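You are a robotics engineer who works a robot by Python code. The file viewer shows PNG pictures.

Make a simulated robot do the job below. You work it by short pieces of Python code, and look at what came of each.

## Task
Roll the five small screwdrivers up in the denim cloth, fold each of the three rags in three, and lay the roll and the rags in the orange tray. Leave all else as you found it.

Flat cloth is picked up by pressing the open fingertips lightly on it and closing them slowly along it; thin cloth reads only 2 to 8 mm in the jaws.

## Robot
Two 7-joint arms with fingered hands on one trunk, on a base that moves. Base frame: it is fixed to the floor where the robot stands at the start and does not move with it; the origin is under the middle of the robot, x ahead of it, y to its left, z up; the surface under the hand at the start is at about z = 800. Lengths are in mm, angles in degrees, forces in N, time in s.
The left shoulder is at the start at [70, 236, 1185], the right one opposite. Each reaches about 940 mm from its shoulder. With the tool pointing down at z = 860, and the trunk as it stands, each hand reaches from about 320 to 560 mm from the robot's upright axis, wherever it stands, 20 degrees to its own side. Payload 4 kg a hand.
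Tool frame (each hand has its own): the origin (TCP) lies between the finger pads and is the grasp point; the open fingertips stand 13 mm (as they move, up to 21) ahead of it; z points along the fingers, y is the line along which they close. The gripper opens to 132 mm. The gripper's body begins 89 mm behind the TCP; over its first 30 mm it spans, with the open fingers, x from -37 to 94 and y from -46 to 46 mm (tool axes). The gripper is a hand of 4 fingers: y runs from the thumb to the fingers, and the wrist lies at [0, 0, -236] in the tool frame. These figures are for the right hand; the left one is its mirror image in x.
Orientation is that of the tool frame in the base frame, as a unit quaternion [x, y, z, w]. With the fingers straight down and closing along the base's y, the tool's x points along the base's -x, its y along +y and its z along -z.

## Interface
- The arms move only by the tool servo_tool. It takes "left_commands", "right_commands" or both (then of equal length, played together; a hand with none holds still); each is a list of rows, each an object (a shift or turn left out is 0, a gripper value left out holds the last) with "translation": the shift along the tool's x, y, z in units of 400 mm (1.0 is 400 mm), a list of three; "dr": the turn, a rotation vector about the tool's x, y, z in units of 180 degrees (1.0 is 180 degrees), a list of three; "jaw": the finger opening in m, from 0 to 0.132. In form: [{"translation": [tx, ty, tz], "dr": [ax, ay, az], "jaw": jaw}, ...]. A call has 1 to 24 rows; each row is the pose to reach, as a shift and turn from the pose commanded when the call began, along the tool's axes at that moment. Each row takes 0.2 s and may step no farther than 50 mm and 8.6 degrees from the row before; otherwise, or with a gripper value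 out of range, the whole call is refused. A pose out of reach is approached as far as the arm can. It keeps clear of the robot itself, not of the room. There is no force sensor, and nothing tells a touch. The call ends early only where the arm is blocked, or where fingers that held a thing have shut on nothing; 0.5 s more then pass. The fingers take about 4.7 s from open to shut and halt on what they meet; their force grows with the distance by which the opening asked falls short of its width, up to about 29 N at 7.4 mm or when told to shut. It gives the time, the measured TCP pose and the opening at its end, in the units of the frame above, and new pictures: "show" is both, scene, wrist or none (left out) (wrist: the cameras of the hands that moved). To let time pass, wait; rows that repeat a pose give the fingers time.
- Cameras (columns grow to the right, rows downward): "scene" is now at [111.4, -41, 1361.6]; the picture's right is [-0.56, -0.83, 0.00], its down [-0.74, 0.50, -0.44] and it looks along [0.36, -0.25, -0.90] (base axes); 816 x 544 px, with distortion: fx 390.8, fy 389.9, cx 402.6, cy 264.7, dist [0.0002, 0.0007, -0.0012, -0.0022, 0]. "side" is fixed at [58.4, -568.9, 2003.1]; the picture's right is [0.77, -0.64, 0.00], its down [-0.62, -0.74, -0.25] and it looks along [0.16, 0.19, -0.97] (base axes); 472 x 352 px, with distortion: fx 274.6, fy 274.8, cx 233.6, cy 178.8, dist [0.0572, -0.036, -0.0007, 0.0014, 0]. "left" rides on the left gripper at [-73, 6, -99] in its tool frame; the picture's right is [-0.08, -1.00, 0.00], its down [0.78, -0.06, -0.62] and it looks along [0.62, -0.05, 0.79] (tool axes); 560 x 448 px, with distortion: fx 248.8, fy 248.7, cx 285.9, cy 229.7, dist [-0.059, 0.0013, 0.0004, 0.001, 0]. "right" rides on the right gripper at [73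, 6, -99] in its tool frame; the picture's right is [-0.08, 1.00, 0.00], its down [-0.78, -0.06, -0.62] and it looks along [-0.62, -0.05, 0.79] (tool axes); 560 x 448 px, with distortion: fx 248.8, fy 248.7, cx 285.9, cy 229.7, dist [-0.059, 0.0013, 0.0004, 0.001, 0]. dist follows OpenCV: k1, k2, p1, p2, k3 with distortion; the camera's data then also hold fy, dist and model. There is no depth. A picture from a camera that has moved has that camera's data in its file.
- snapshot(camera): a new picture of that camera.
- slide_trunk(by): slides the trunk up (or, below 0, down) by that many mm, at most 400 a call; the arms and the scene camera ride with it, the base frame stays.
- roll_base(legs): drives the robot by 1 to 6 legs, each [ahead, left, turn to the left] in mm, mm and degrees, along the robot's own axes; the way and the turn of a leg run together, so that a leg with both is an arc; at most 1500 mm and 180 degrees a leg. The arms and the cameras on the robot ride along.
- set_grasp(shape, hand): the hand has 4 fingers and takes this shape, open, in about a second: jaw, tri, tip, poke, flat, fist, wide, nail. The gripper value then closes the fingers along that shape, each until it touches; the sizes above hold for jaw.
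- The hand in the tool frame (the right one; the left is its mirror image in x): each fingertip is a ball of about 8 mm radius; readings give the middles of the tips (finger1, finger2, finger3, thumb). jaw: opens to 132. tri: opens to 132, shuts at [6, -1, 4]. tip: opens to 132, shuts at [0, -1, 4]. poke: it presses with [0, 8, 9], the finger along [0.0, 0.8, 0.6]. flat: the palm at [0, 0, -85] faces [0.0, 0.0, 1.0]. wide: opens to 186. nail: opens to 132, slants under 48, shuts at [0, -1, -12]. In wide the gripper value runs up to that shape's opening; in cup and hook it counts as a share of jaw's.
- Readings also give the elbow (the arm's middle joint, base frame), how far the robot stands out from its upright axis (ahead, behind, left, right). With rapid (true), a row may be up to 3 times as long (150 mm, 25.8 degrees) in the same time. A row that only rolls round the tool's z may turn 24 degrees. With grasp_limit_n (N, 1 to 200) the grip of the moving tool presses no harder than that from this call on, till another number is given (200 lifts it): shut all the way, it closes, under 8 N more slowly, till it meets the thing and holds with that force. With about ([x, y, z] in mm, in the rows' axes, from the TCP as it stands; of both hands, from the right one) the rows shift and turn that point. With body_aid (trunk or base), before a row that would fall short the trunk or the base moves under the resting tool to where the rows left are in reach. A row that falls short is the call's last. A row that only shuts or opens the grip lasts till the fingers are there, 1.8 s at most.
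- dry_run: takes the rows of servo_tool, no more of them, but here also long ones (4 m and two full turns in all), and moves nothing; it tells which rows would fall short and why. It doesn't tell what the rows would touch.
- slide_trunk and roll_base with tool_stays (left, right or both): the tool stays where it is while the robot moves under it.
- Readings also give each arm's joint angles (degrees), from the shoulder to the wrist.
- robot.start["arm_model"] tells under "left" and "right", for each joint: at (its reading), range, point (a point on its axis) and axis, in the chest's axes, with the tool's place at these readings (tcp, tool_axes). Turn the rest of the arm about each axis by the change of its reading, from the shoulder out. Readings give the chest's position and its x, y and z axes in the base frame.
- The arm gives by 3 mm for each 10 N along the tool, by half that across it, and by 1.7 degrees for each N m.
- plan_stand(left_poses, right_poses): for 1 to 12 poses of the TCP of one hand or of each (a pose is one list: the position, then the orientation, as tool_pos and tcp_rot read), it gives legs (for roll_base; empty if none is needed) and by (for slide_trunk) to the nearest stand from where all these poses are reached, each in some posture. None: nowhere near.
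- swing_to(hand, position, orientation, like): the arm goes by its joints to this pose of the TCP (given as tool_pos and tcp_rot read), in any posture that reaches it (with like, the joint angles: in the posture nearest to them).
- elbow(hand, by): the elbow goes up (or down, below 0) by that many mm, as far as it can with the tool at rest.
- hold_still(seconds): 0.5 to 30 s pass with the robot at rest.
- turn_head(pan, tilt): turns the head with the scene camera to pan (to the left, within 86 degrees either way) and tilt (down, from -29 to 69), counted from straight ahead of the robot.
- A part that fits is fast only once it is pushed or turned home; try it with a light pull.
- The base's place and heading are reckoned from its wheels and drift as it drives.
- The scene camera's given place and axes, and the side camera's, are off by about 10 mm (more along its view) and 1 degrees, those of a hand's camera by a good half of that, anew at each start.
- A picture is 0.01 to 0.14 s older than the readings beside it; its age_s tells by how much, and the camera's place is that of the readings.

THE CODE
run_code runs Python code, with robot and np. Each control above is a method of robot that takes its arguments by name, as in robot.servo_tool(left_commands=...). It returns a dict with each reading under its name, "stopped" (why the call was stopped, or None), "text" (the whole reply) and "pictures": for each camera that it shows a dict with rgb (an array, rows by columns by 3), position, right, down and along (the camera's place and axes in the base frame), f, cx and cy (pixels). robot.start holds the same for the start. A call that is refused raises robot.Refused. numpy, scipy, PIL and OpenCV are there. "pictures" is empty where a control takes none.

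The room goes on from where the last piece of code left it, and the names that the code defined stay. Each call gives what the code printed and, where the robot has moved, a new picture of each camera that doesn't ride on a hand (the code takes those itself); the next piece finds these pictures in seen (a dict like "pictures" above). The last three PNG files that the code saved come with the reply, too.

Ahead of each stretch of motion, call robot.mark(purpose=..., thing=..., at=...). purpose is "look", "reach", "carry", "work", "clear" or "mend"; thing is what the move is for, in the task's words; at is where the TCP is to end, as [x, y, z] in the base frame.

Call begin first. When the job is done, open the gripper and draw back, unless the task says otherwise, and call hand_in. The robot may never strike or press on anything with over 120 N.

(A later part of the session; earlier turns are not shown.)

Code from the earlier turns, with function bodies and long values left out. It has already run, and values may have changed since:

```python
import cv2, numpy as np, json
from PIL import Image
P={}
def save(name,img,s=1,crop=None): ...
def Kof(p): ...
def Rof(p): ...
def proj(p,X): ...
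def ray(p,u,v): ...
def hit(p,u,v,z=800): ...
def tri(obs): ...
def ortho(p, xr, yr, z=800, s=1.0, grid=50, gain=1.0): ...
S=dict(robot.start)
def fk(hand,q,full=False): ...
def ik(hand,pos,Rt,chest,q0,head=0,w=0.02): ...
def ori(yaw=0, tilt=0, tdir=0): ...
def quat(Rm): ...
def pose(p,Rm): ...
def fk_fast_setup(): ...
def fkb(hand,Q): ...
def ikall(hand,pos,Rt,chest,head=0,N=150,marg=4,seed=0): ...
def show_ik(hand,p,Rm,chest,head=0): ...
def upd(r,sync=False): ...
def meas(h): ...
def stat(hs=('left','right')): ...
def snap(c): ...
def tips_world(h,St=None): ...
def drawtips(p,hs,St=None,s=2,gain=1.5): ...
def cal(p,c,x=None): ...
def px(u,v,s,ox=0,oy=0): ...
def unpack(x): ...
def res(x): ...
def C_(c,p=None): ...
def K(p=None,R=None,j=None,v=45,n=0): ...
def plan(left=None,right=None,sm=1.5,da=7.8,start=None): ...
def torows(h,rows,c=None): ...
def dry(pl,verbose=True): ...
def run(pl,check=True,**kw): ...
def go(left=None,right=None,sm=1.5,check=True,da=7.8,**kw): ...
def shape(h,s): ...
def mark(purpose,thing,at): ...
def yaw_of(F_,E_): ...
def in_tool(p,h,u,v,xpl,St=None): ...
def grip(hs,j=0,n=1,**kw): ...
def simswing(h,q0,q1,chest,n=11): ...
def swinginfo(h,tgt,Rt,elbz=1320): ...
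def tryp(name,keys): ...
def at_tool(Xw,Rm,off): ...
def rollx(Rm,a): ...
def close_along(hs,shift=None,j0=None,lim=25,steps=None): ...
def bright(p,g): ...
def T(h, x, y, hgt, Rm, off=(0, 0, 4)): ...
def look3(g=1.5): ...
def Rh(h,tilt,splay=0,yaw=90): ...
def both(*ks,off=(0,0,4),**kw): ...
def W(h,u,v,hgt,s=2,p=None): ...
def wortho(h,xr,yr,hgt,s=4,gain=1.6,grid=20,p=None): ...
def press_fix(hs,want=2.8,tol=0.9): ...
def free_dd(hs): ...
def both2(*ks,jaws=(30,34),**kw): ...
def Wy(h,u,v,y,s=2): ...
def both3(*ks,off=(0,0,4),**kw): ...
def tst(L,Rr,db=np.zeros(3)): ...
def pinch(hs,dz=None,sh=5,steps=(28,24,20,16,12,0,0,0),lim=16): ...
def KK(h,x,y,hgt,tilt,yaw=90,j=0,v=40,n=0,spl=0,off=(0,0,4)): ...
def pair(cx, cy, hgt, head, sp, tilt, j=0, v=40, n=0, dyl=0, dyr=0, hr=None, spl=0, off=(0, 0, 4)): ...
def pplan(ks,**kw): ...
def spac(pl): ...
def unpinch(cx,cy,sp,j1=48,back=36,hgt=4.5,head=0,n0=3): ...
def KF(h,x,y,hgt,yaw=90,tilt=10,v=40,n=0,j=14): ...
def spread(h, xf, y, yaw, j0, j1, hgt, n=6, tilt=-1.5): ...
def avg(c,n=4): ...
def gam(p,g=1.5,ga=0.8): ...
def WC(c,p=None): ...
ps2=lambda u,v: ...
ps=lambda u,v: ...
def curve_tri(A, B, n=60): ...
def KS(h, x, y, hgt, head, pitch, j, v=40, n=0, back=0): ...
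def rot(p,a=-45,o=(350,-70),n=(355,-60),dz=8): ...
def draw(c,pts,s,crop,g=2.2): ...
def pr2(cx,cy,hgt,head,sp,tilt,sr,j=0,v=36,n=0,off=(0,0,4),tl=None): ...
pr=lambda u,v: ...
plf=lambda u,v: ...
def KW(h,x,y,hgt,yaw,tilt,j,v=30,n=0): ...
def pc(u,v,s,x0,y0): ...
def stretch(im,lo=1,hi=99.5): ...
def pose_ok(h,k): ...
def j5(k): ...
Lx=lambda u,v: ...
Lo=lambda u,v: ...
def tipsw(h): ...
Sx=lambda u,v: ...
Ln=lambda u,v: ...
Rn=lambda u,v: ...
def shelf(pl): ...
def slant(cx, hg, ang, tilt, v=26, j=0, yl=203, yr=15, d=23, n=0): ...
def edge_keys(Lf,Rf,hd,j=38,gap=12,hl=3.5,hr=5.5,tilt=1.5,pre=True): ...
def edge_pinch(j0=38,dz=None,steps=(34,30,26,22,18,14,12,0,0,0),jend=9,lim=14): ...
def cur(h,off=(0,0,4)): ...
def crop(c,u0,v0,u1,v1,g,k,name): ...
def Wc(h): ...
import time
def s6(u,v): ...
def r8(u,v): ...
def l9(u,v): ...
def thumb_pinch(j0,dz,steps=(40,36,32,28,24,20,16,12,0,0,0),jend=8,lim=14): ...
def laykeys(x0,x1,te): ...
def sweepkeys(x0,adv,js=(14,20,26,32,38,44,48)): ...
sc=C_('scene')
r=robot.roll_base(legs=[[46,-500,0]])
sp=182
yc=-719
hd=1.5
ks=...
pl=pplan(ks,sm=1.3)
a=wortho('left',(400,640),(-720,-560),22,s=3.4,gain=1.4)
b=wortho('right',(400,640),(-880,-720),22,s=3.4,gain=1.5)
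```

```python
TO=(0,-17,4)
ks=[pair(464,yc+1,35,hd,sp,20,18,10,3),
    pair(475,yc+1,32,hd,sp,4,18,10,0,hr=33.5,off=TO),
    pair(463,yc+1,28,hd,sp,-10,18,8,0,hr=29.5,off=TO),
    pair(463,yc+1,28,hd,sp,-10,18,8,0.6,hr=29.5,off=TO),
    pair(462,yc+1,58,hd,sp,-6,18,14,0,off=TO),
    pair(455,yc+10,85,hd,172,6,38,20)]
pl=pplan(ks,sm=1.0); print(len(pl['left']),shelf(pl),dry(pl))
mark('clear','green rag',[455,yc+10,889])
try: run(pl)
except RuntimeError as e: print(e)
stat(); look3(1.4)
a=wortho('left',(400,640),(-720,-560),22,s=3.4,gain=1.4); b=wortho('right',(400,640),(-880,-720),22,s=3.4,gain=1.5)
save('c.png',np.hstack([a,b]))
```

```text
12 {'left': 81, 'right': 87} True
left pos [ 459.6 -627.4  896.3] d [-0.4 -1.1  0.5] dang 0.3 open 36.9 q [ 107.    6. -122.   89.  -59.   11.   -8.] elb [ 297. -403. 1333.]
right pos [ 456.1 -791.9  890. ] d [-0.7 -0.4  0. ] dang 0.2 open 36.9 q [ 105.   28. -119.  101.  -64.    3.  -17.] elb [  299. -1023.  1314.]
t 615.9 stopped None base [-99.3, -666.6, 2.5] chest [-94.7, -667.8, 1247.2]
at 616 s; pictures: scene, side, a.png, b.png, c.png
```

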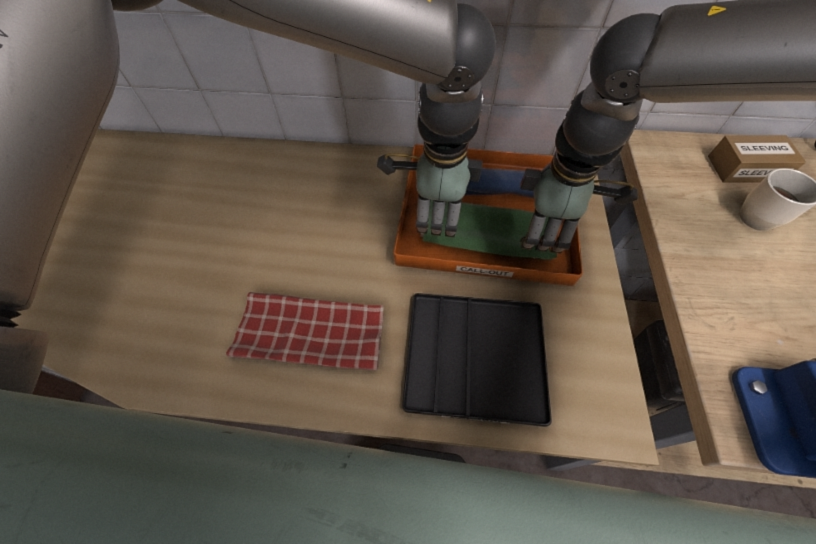

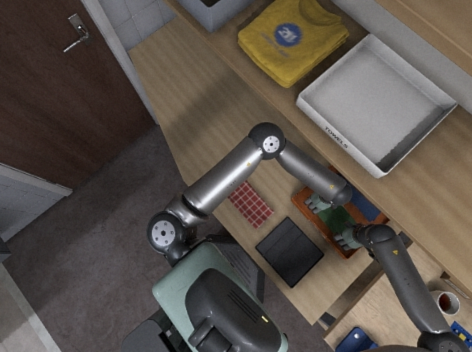

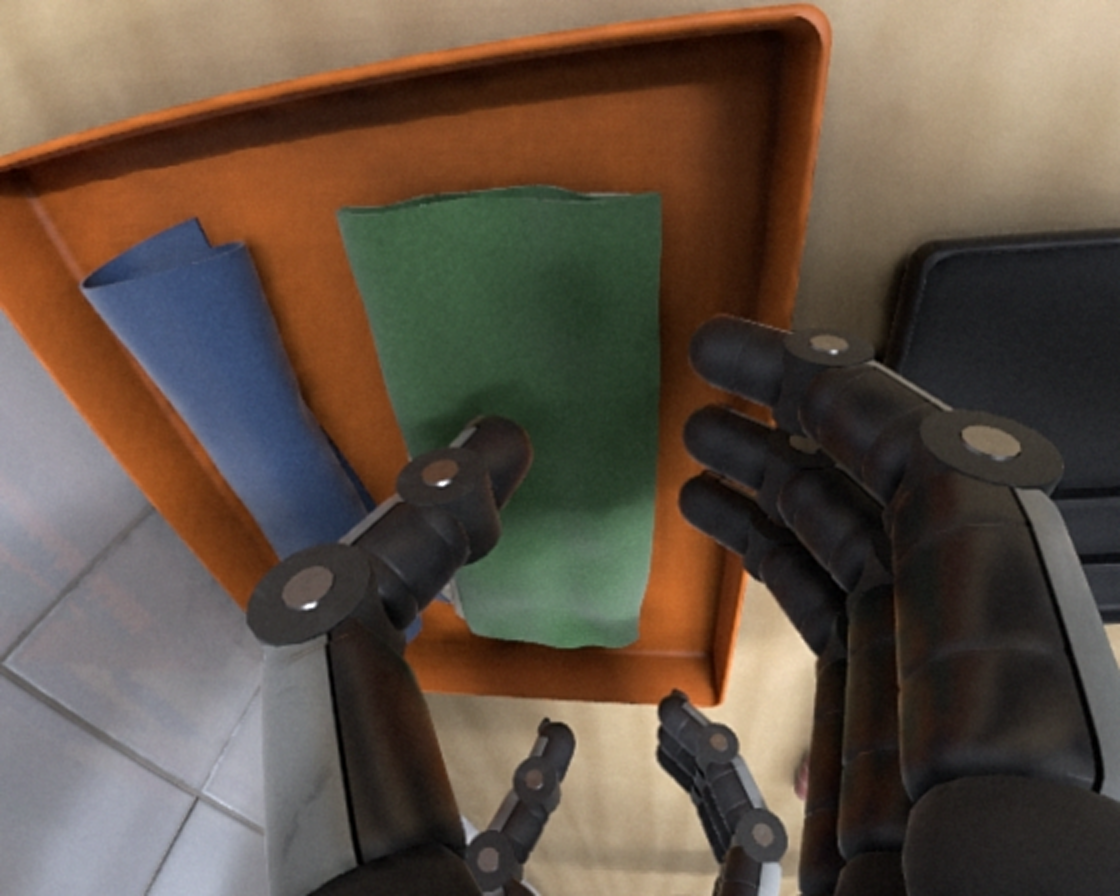

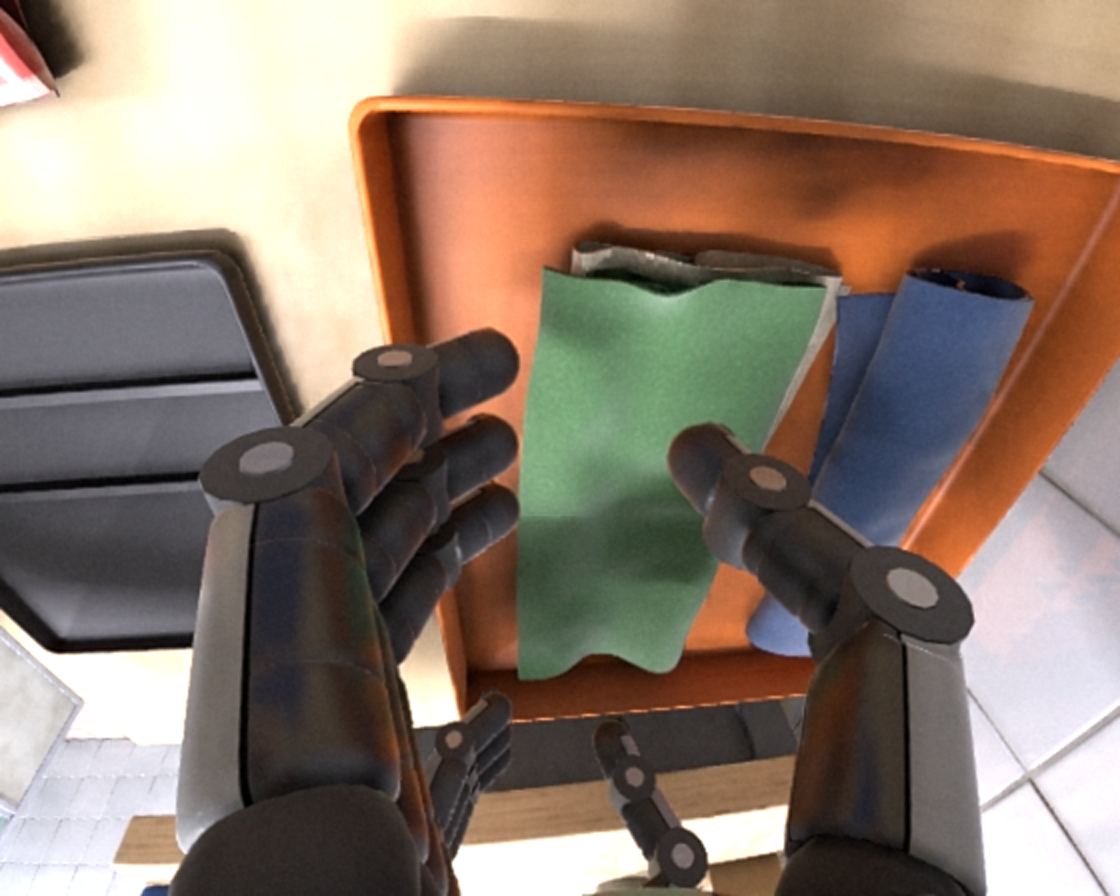

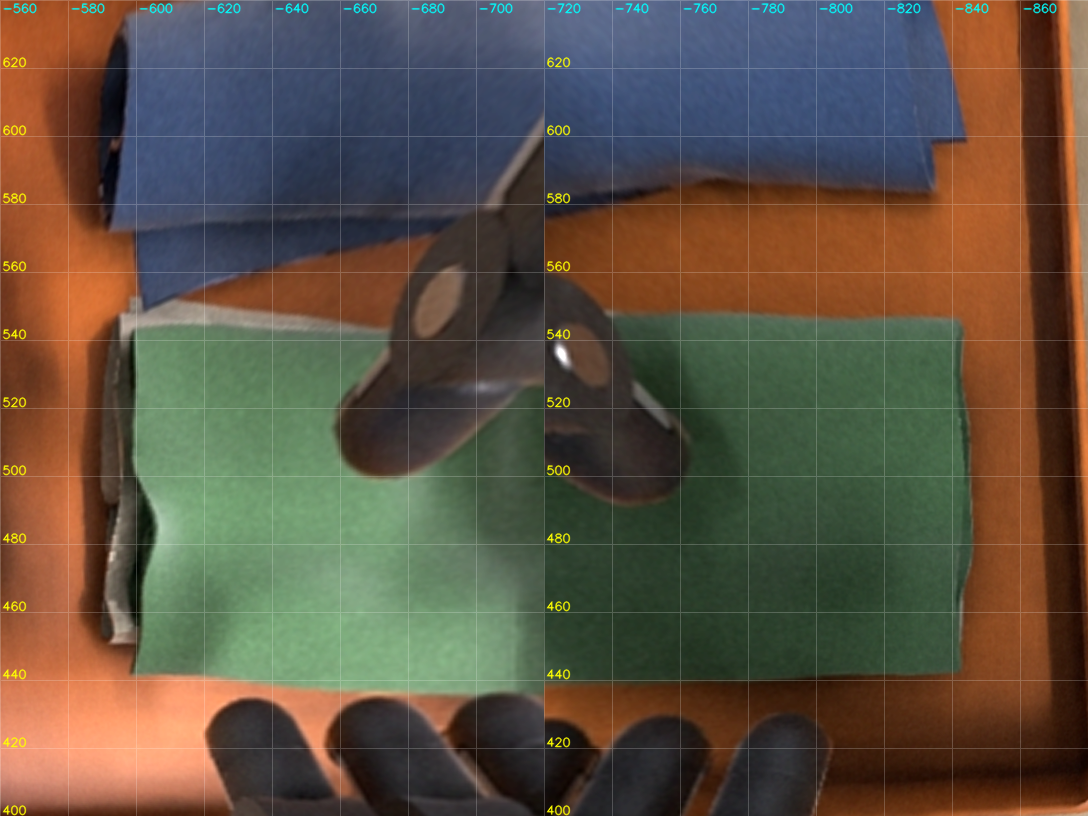

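```python
ks=[pair(380,-690,88,2.5,168,4,38,30),pair(256,-655,62,2.5,165,0,38,30)]
pl=pplan(ks,sm=1.3); print(len(pl['left']),shelf(pl),dry(pl))
mark('reach','red rag',[256,-655,866])
try: run(pl)
except RuntimeError as e: print(e)
stat(); avg('right',5); avg('left',4); avg('scene',3)
save('a.png',bright(P['right'],1.2),2); save('b.png',bright(P['left'],1.0),2)
save('c.png',ortho(C_('scene'),(120,380),(-620,-260),z=814,s=3,gain=1.5,grid=20))
```

```text
9 {'left': 78, 'right': 84} True
left pos [ 260. -577.  873.] d [-0.1 -1.1  0.2] dang 0.3 open 37.2 q [ 106.   18. -120.  128.  -62.   -3.   14.] elb [ 286. -331. 1324.]
right pos [ 259.7 -734.6  866.8] d [ 0.1 -0.7 -0.2] dang 0.2 open 36.9 q [ 100.   22. -115.  128.  -68.   -6.   14.] elb [ 315. -987. 1292.]
t 619.0 stopped None base [-99.3, -666.6, 2.5] chest [-95.6, -667.3, 1247.9]
at 619 s; pictures: scene, side, a.png, b.png, c.png
```

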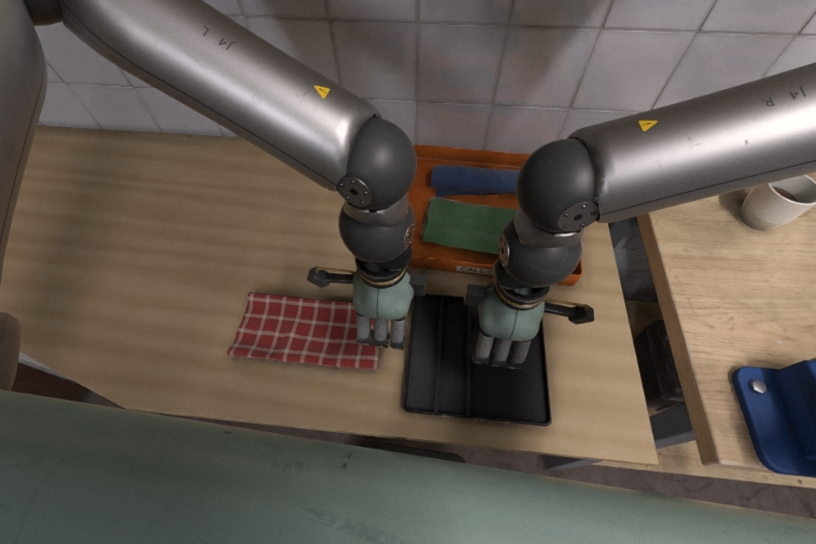

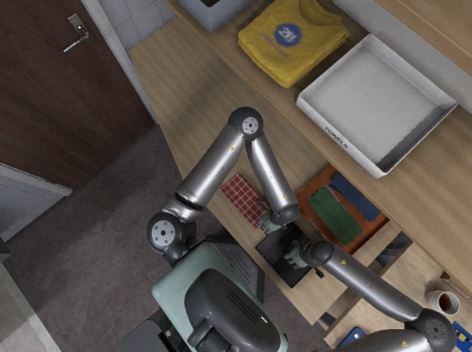

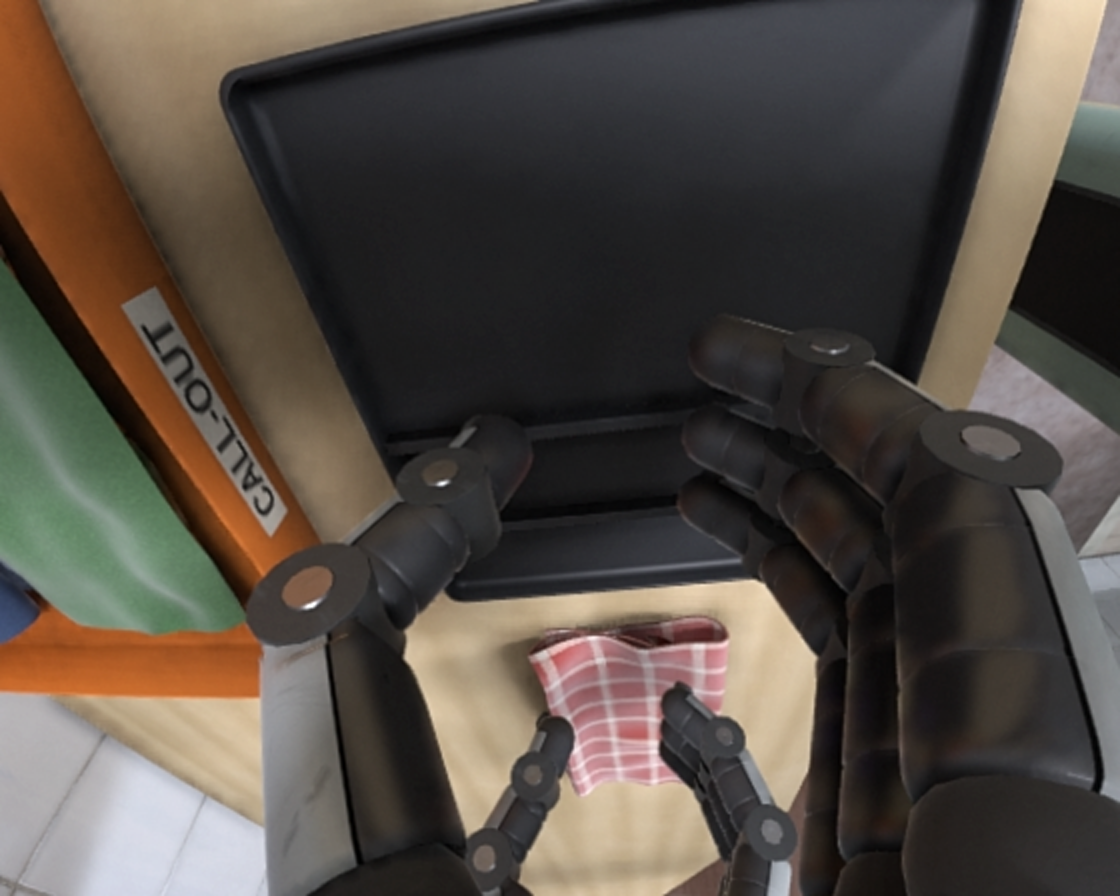

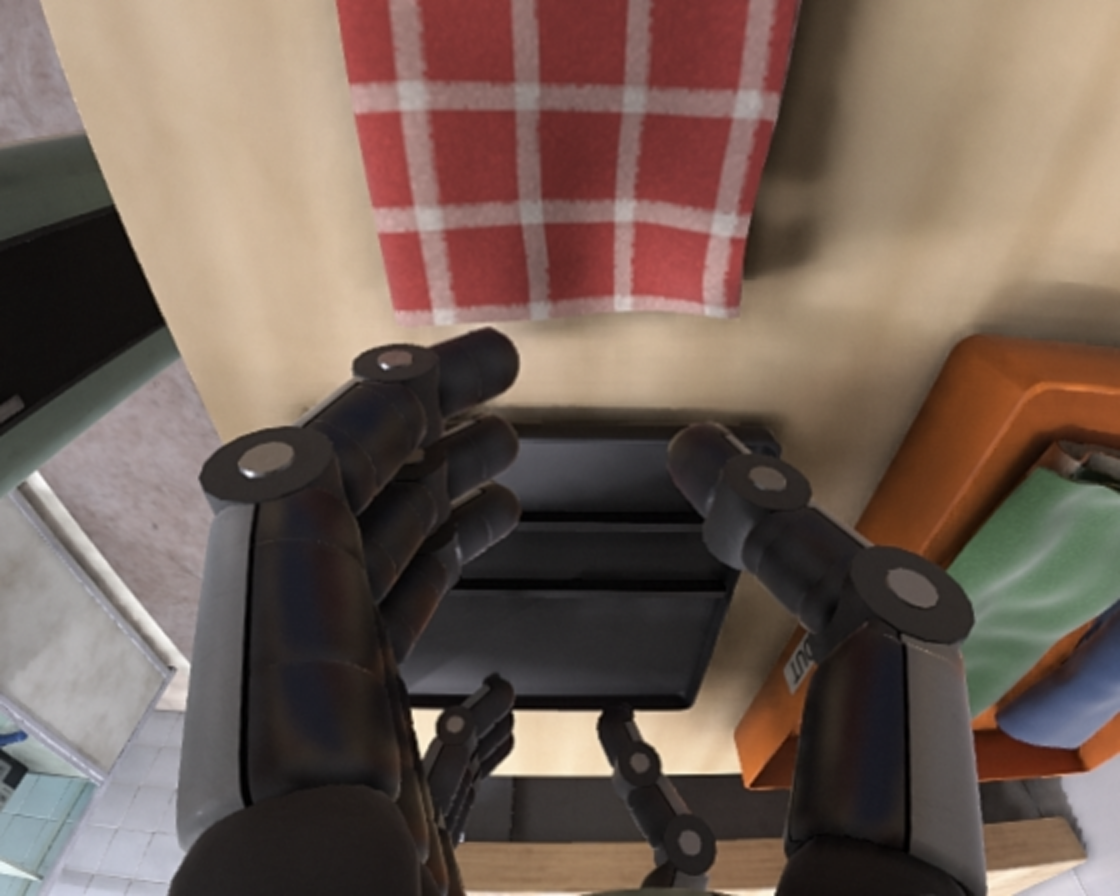

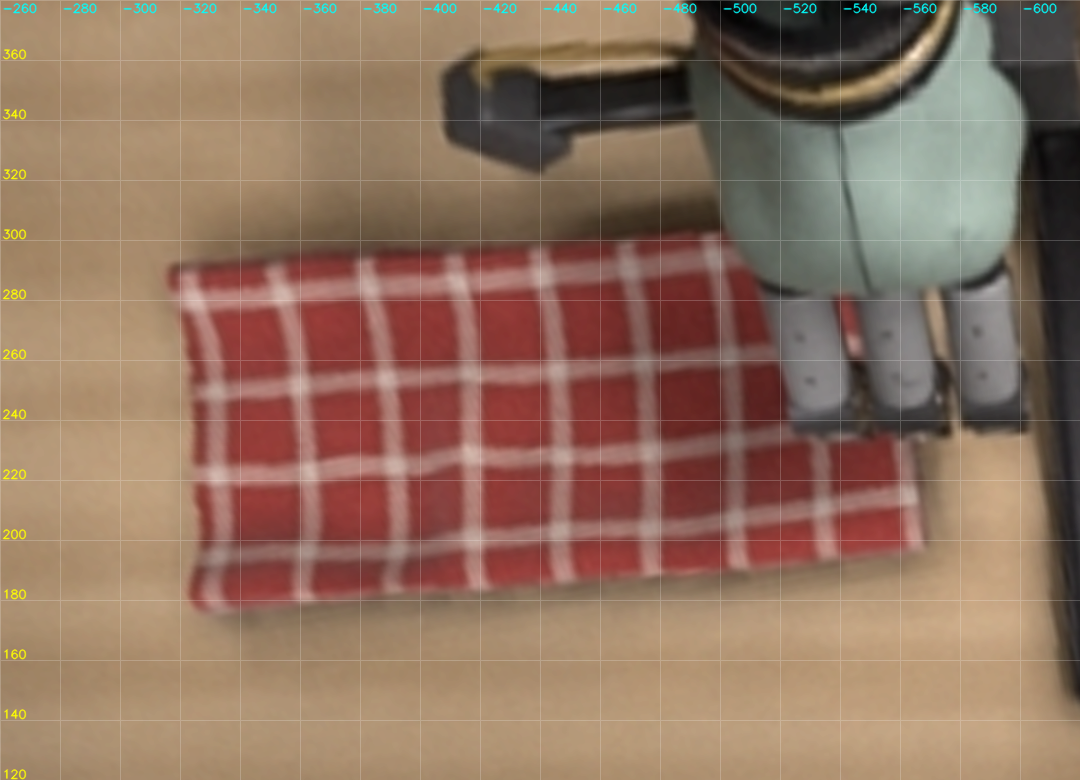

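```python
avg('right',12)
im=P['right']['rgb'][298:340,255:375].astype(float)/255
im=(np.clip(im*1.5,0,1)**0.6*255).astype(np.uint8)
big=cv2.resize(im,None,fx=11,fy=11,interpolation=cv2.INTER_LANCZOS4)
R_=Wc('right')
for x in range(190,320,10):
    y=-562+(x-197)*0.1
    uv=proj(R_,np.array([[x,y,805.]]))[0]; u,v=int((uv[0]-255+0.5)*11),int((uv[1]-298+0.5)*11)
    cv2.line(big,(u,v-60),(u,v-35),(0,0,255),1); cv2.putText(big,str(x),(u-16,v-64),0,0.5,(0,0,255),1,cv2.LINE_AA)
Image.fromarray(big).save('a.png')
save('b.png',wortho('left',(170,340),(-600,-440),8,s=5,gain=1.2))
```

```text
at 619 s; pictures: a.png, b.png
```

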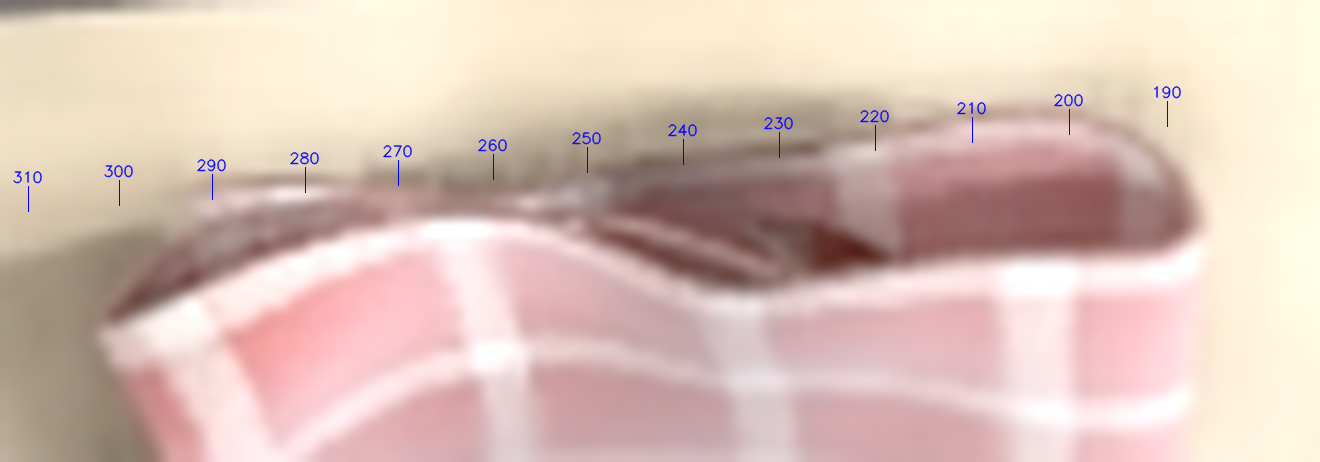

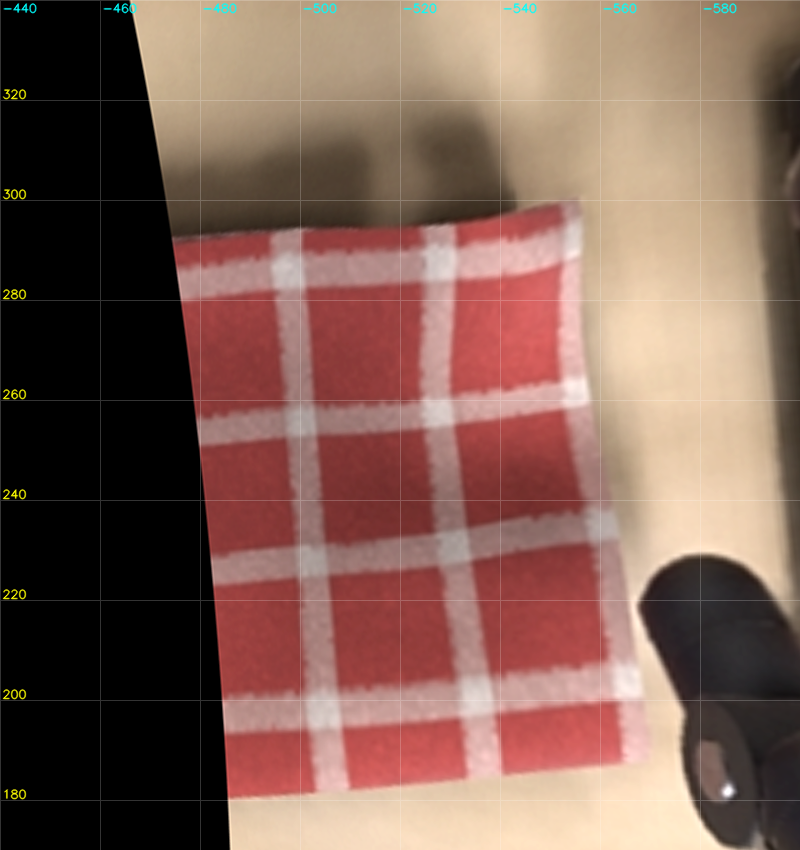

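```python
mark('reach','red rag',[215,-437,866])
r=robot.roll_base(legs=[[-31,219,0]]); upd(r,sync=True); print(r['stopped'])
stat(); avg('right',4); avg('left',4)
save('a.png',bright(P['right'],1.3),2); save('b.png',bright(P['left'],1.2),2)
a=wortho('left',(150,330),(-440,-290),9,s=4,gain=1.3); b=wortho('right',(150,330),(-590,-440),9,s=4,gain=1.4)
save('c.png',np.hstack([a,b])); print(cur('left').round(1),cur('right').round(1))
```

```text
None
left pos [ 218.8 -354.3  873.2] d [0. 0. 0.] dang 0.0 open 37.2 q [ 106.   18. -120.  128.  -62.   -3.   14.] elb [ 244. -110. 1324.]
right pos [ 218.3 -512.3  867.2] d [0. 0. 0.] dang 0.0 open 36.9 q [ 100.   22. -115.  129.  -68.   -6.   13.] elb [ 275. -767. 1292.]
t 621.2 stopped None base [-137.4, -448.7, 2.8] chest [-136.8, -445.7, 1247.7]
[ 211.1 -351.    62.4] [ 218.3 -515.8   62.2]
at 621 s; pictures: scene, side, a.png, b.png, c.png
```

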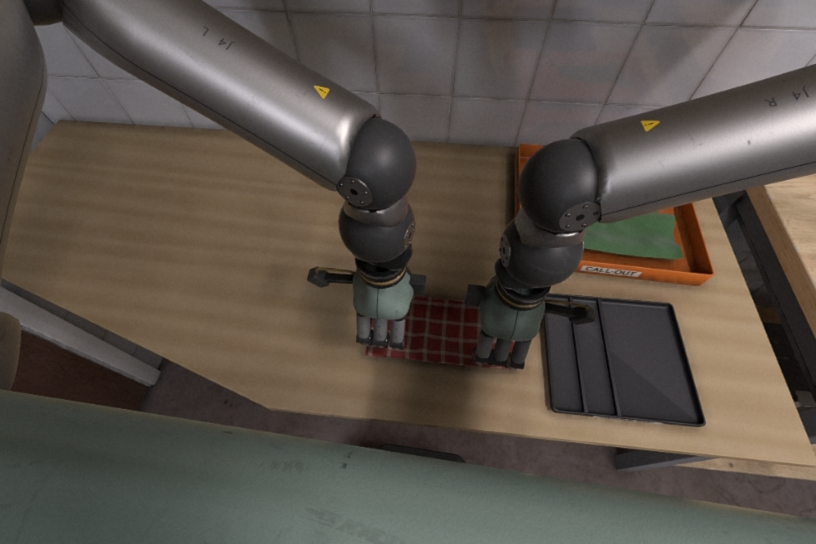

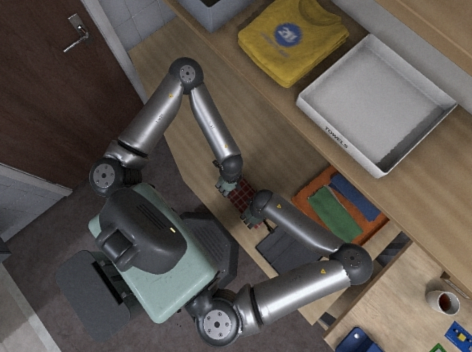

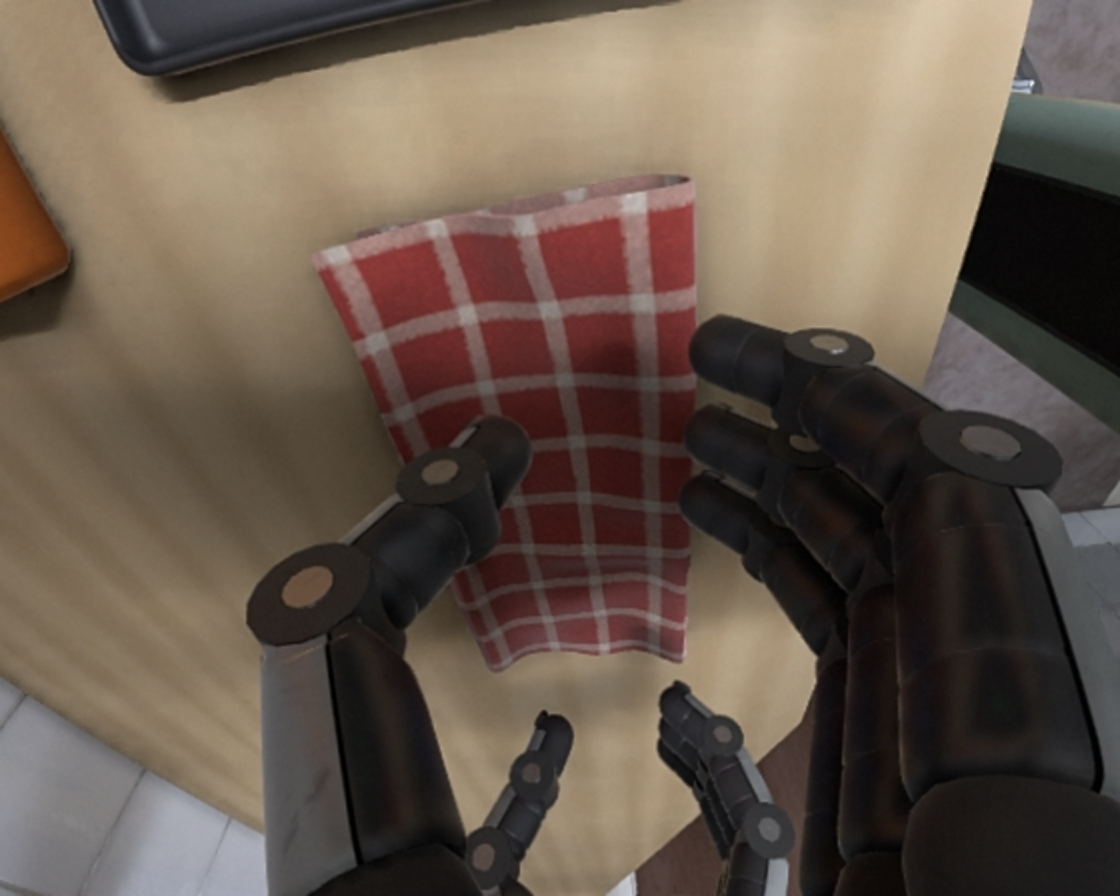

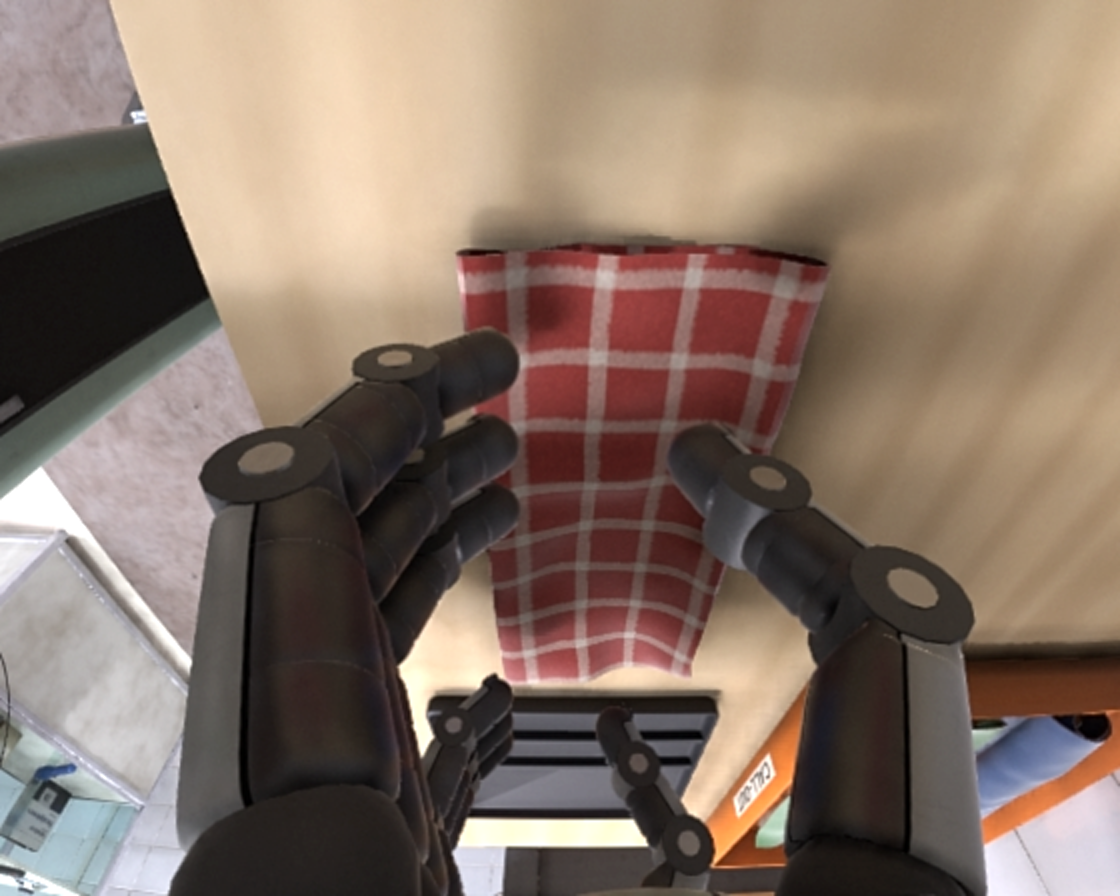

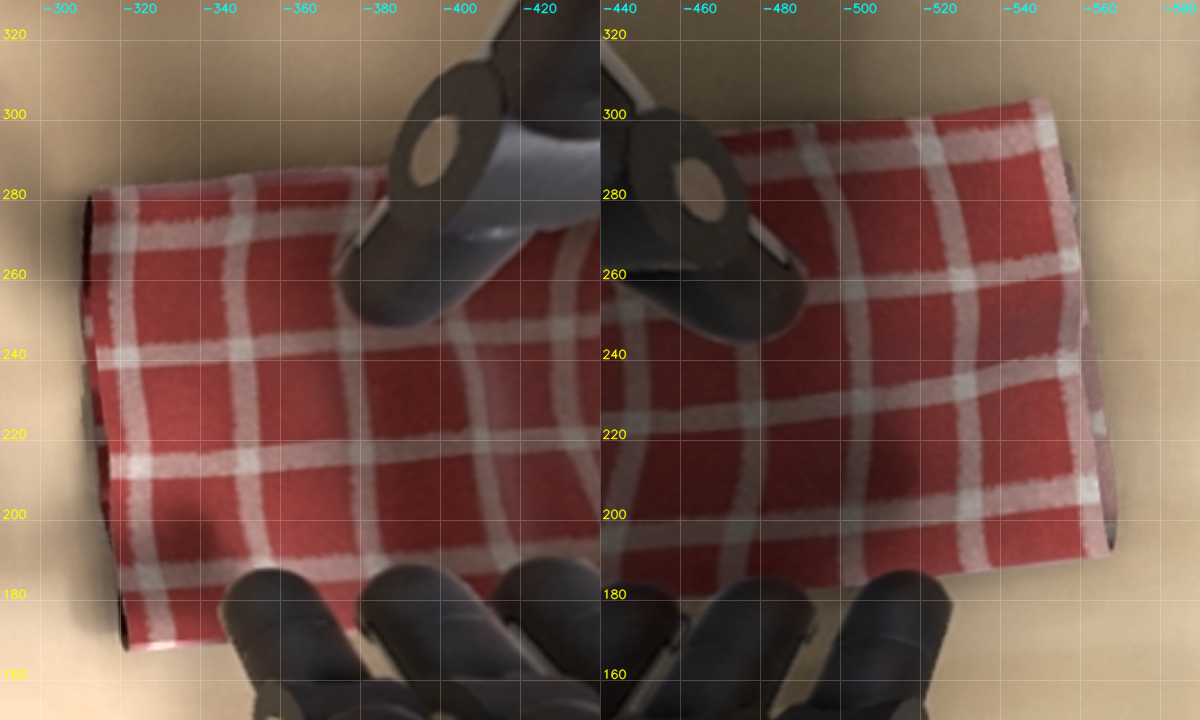

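```python
hd=5.6
Lk,Rk=edge_keys((170.7,-360),(186.8,-524),hd,j=62,gap=12,hl=2.8,hr=4.6,tilt=0)
for k in(Lk,Rk): k[0]['n']=4.5
pl=plan(Lk,Rk,sm=1.2); print(len(pl['left']),spac(pl),dry(pl))
mark('reach','red rag: closed fold',[205,-440,809])
try:
    run(pl); stat(); print(tipsw('left').round(1),tipsw('right').round(1))
except RuntimeError as e: print(e)
look3(1.4)
```

```text
9 [165, 165, 165, 165, 165, 165, 165, 165, 165] True
left pos [ 204.9 -361.8  816.2] d [-0.3 -1.1  1.6] dang 0.3 open 61.2 q [  98.   15. -123.  124.  -60.  -11.   16.] elb [ 256. -127. 1276.]
right pos [ 213.8 -518.3  814.2] d [ 0.1 -0.4  3.6] dang 0.6 open 60.8 q [  93.   21. -119.  125.  -65.  -14.    7.] elb [ 278. -764. 1251.]
t 623.4 stopped None base [-137.4, -448.8, 2.8] chest [-138.1, -446.7, 1248.1]
[[ 156.1 -339.1  808.1]
 [ 157.8 -362.8  809. ]
 [ 160.5 -385.8  807.7]
 [ 236.4 -354.5  809.5]] [[ 178.3 -548.2  811.2]
 [ 176.4 -525.8  812.2]
 [ 173.7 -502.7  810.9]
 [ 254.1 -518.7  814. ]]
at 623 s; pictures: scene, side, a.png, b.png
```

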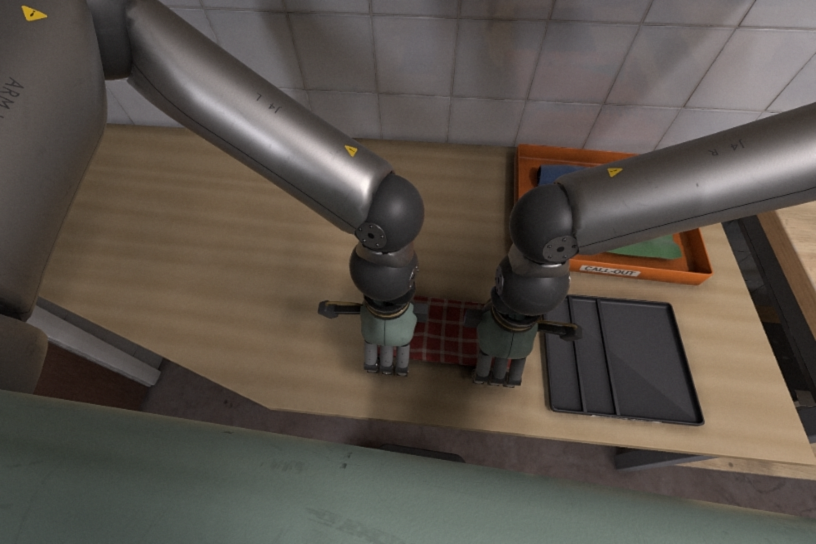

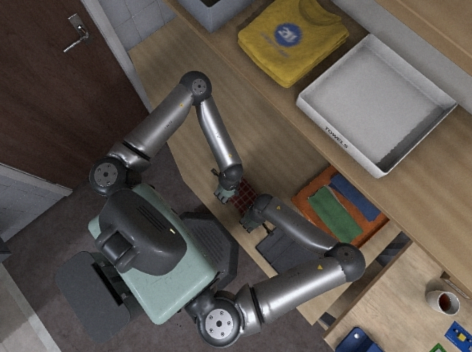

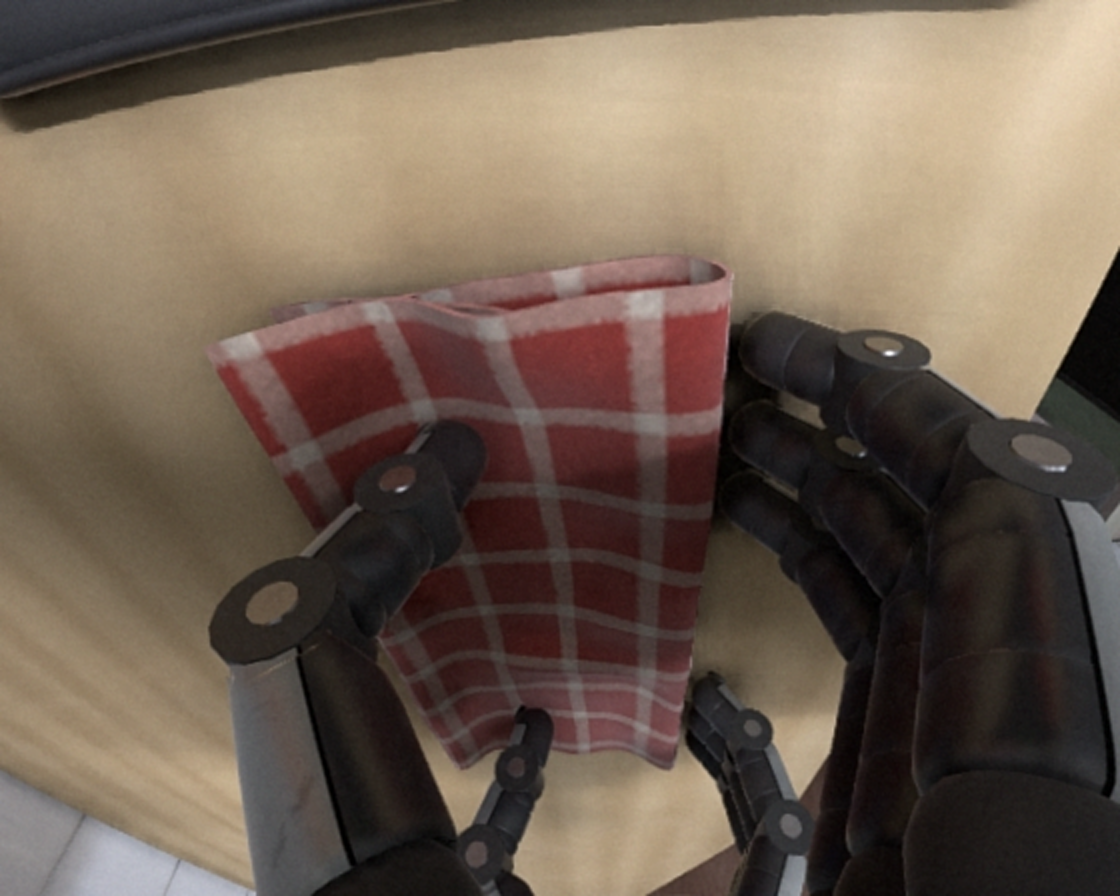

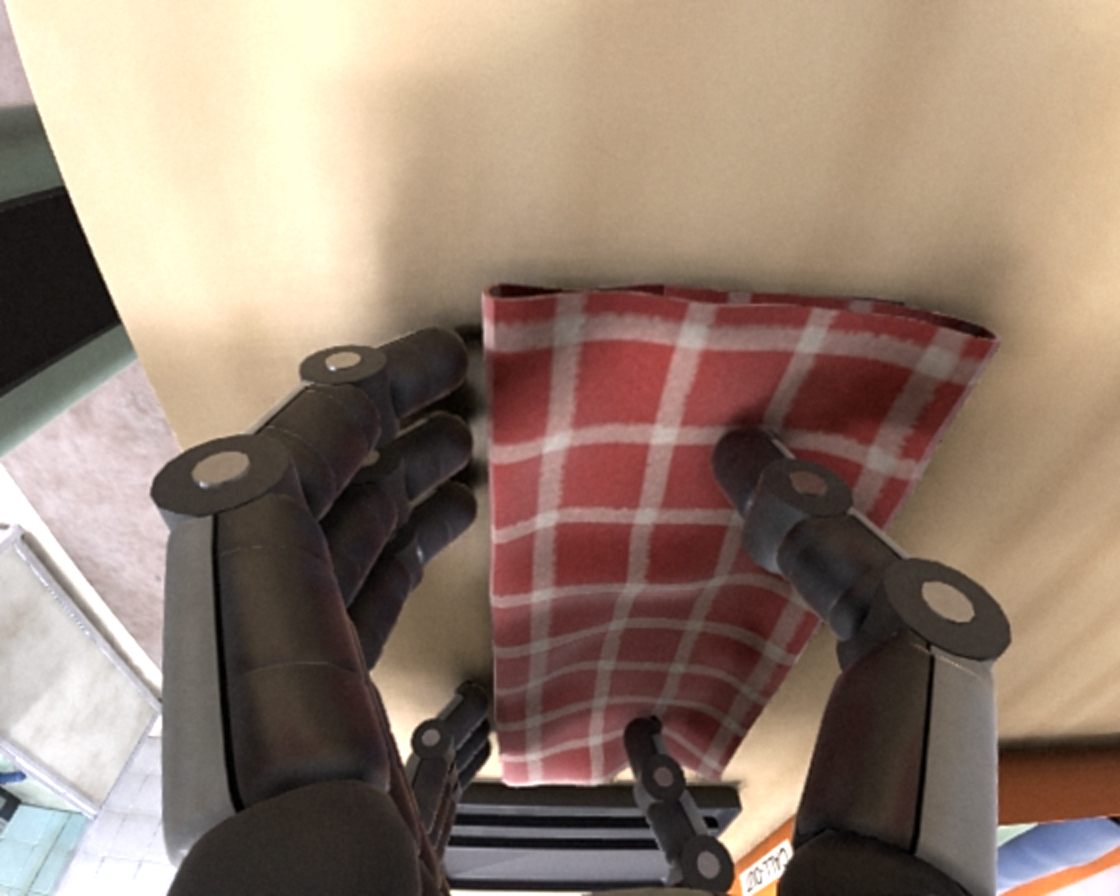

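```python
mark('work','red rag: pinch the folded edge',[236,-437,809])
try: edge_pinch(62,dz={'left':-0.3,'right':0.8},steps=(57,52,47,42,37,32,27,22,17,12,0,0,0),jend=10)
except RuntimeError as e: print(e)
stat(); look3(1.4)
print(S['left_fingertips'],S['right_fingertips'])
```

```text
left pos [ 230.8 -359.6  815.6] d [-0.3 -1.5  1.3] dang 0.2 open 9.9 q [  98.   16. -124.  120.  -58.   -8.   12.] elb [ 255. -123. 1281.]
right pos [ 239.3 -515.8  812.8] d [-0.2 -0.5  1.4] dang 0.3 open 11.0 q [  93.   22. -119.  120.  -64.  -11.    2.] elb [ 277. -767. 1253.]
t 626.5 stopped None base [-137.4, -448.8, 2.8] chest [-137.3, -447.1, 1248.2]
[[-23.4, 9.0, 4.0], [0.6, 14.3, 5.3], [23.1, 8.7, 4.5], [0.4, -7.3, -0.1]] [[23.1, 7.7, 3.8], [0.2, 14.2, 5.2], [-22.2, 8.5, 2.4], [0.4, -7.3, 0.1]]
at 626 s; pictures: scene, side, a.png, b.png
```

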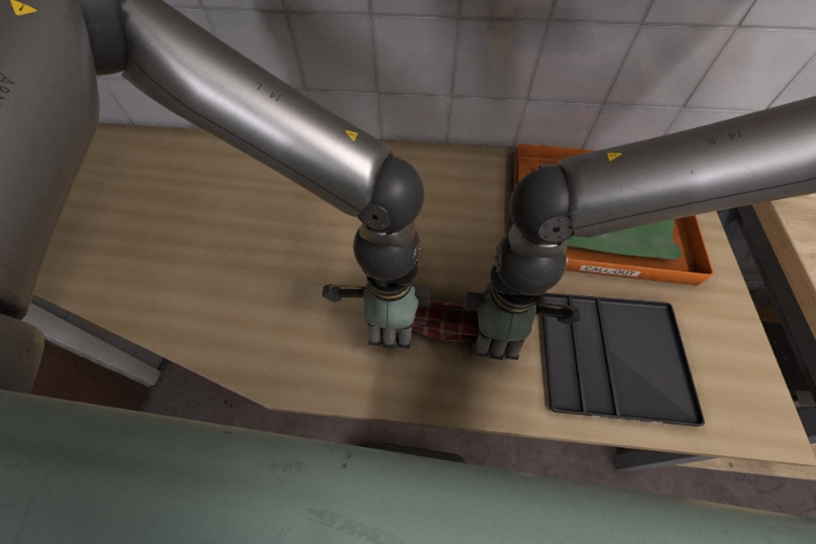

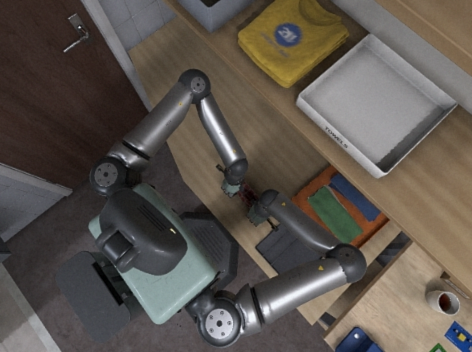

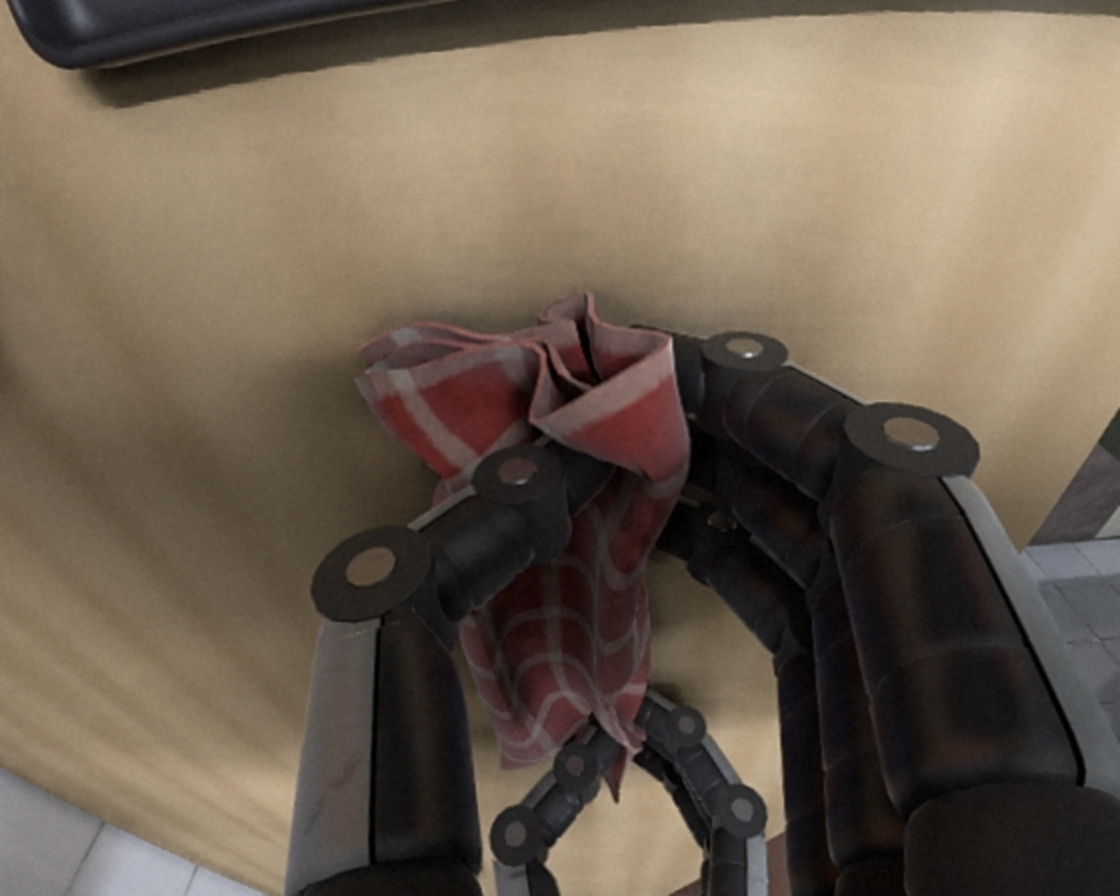

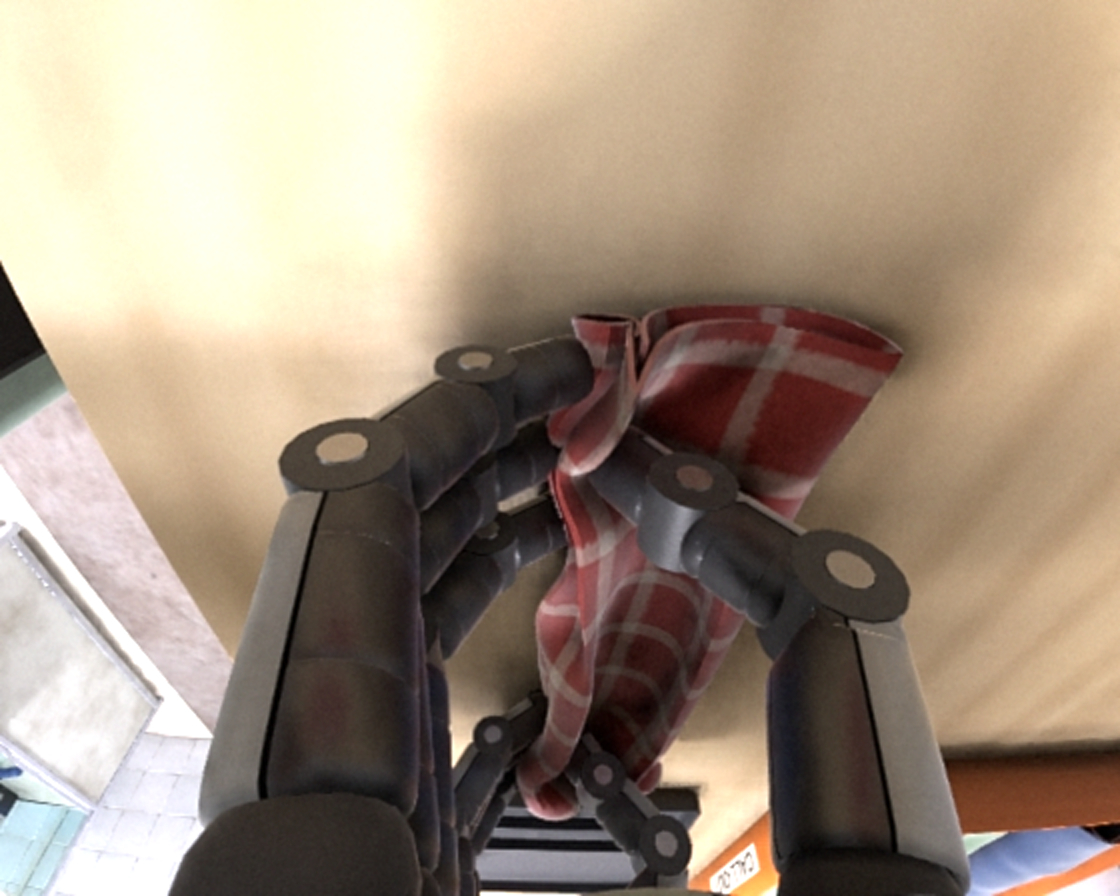

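```python
avg('left',4); avg('right',4); avg('scene',4)
crop('left',250,140,400,420,1.3,5,'b.png'); crop('right',170,130,370,410,1.5,5,'a.png'); crop('scene',370,280,530,370,2.6,7,'c.png')
```

```text
at 626 s; pictures: b.png, a.png, c.png
```

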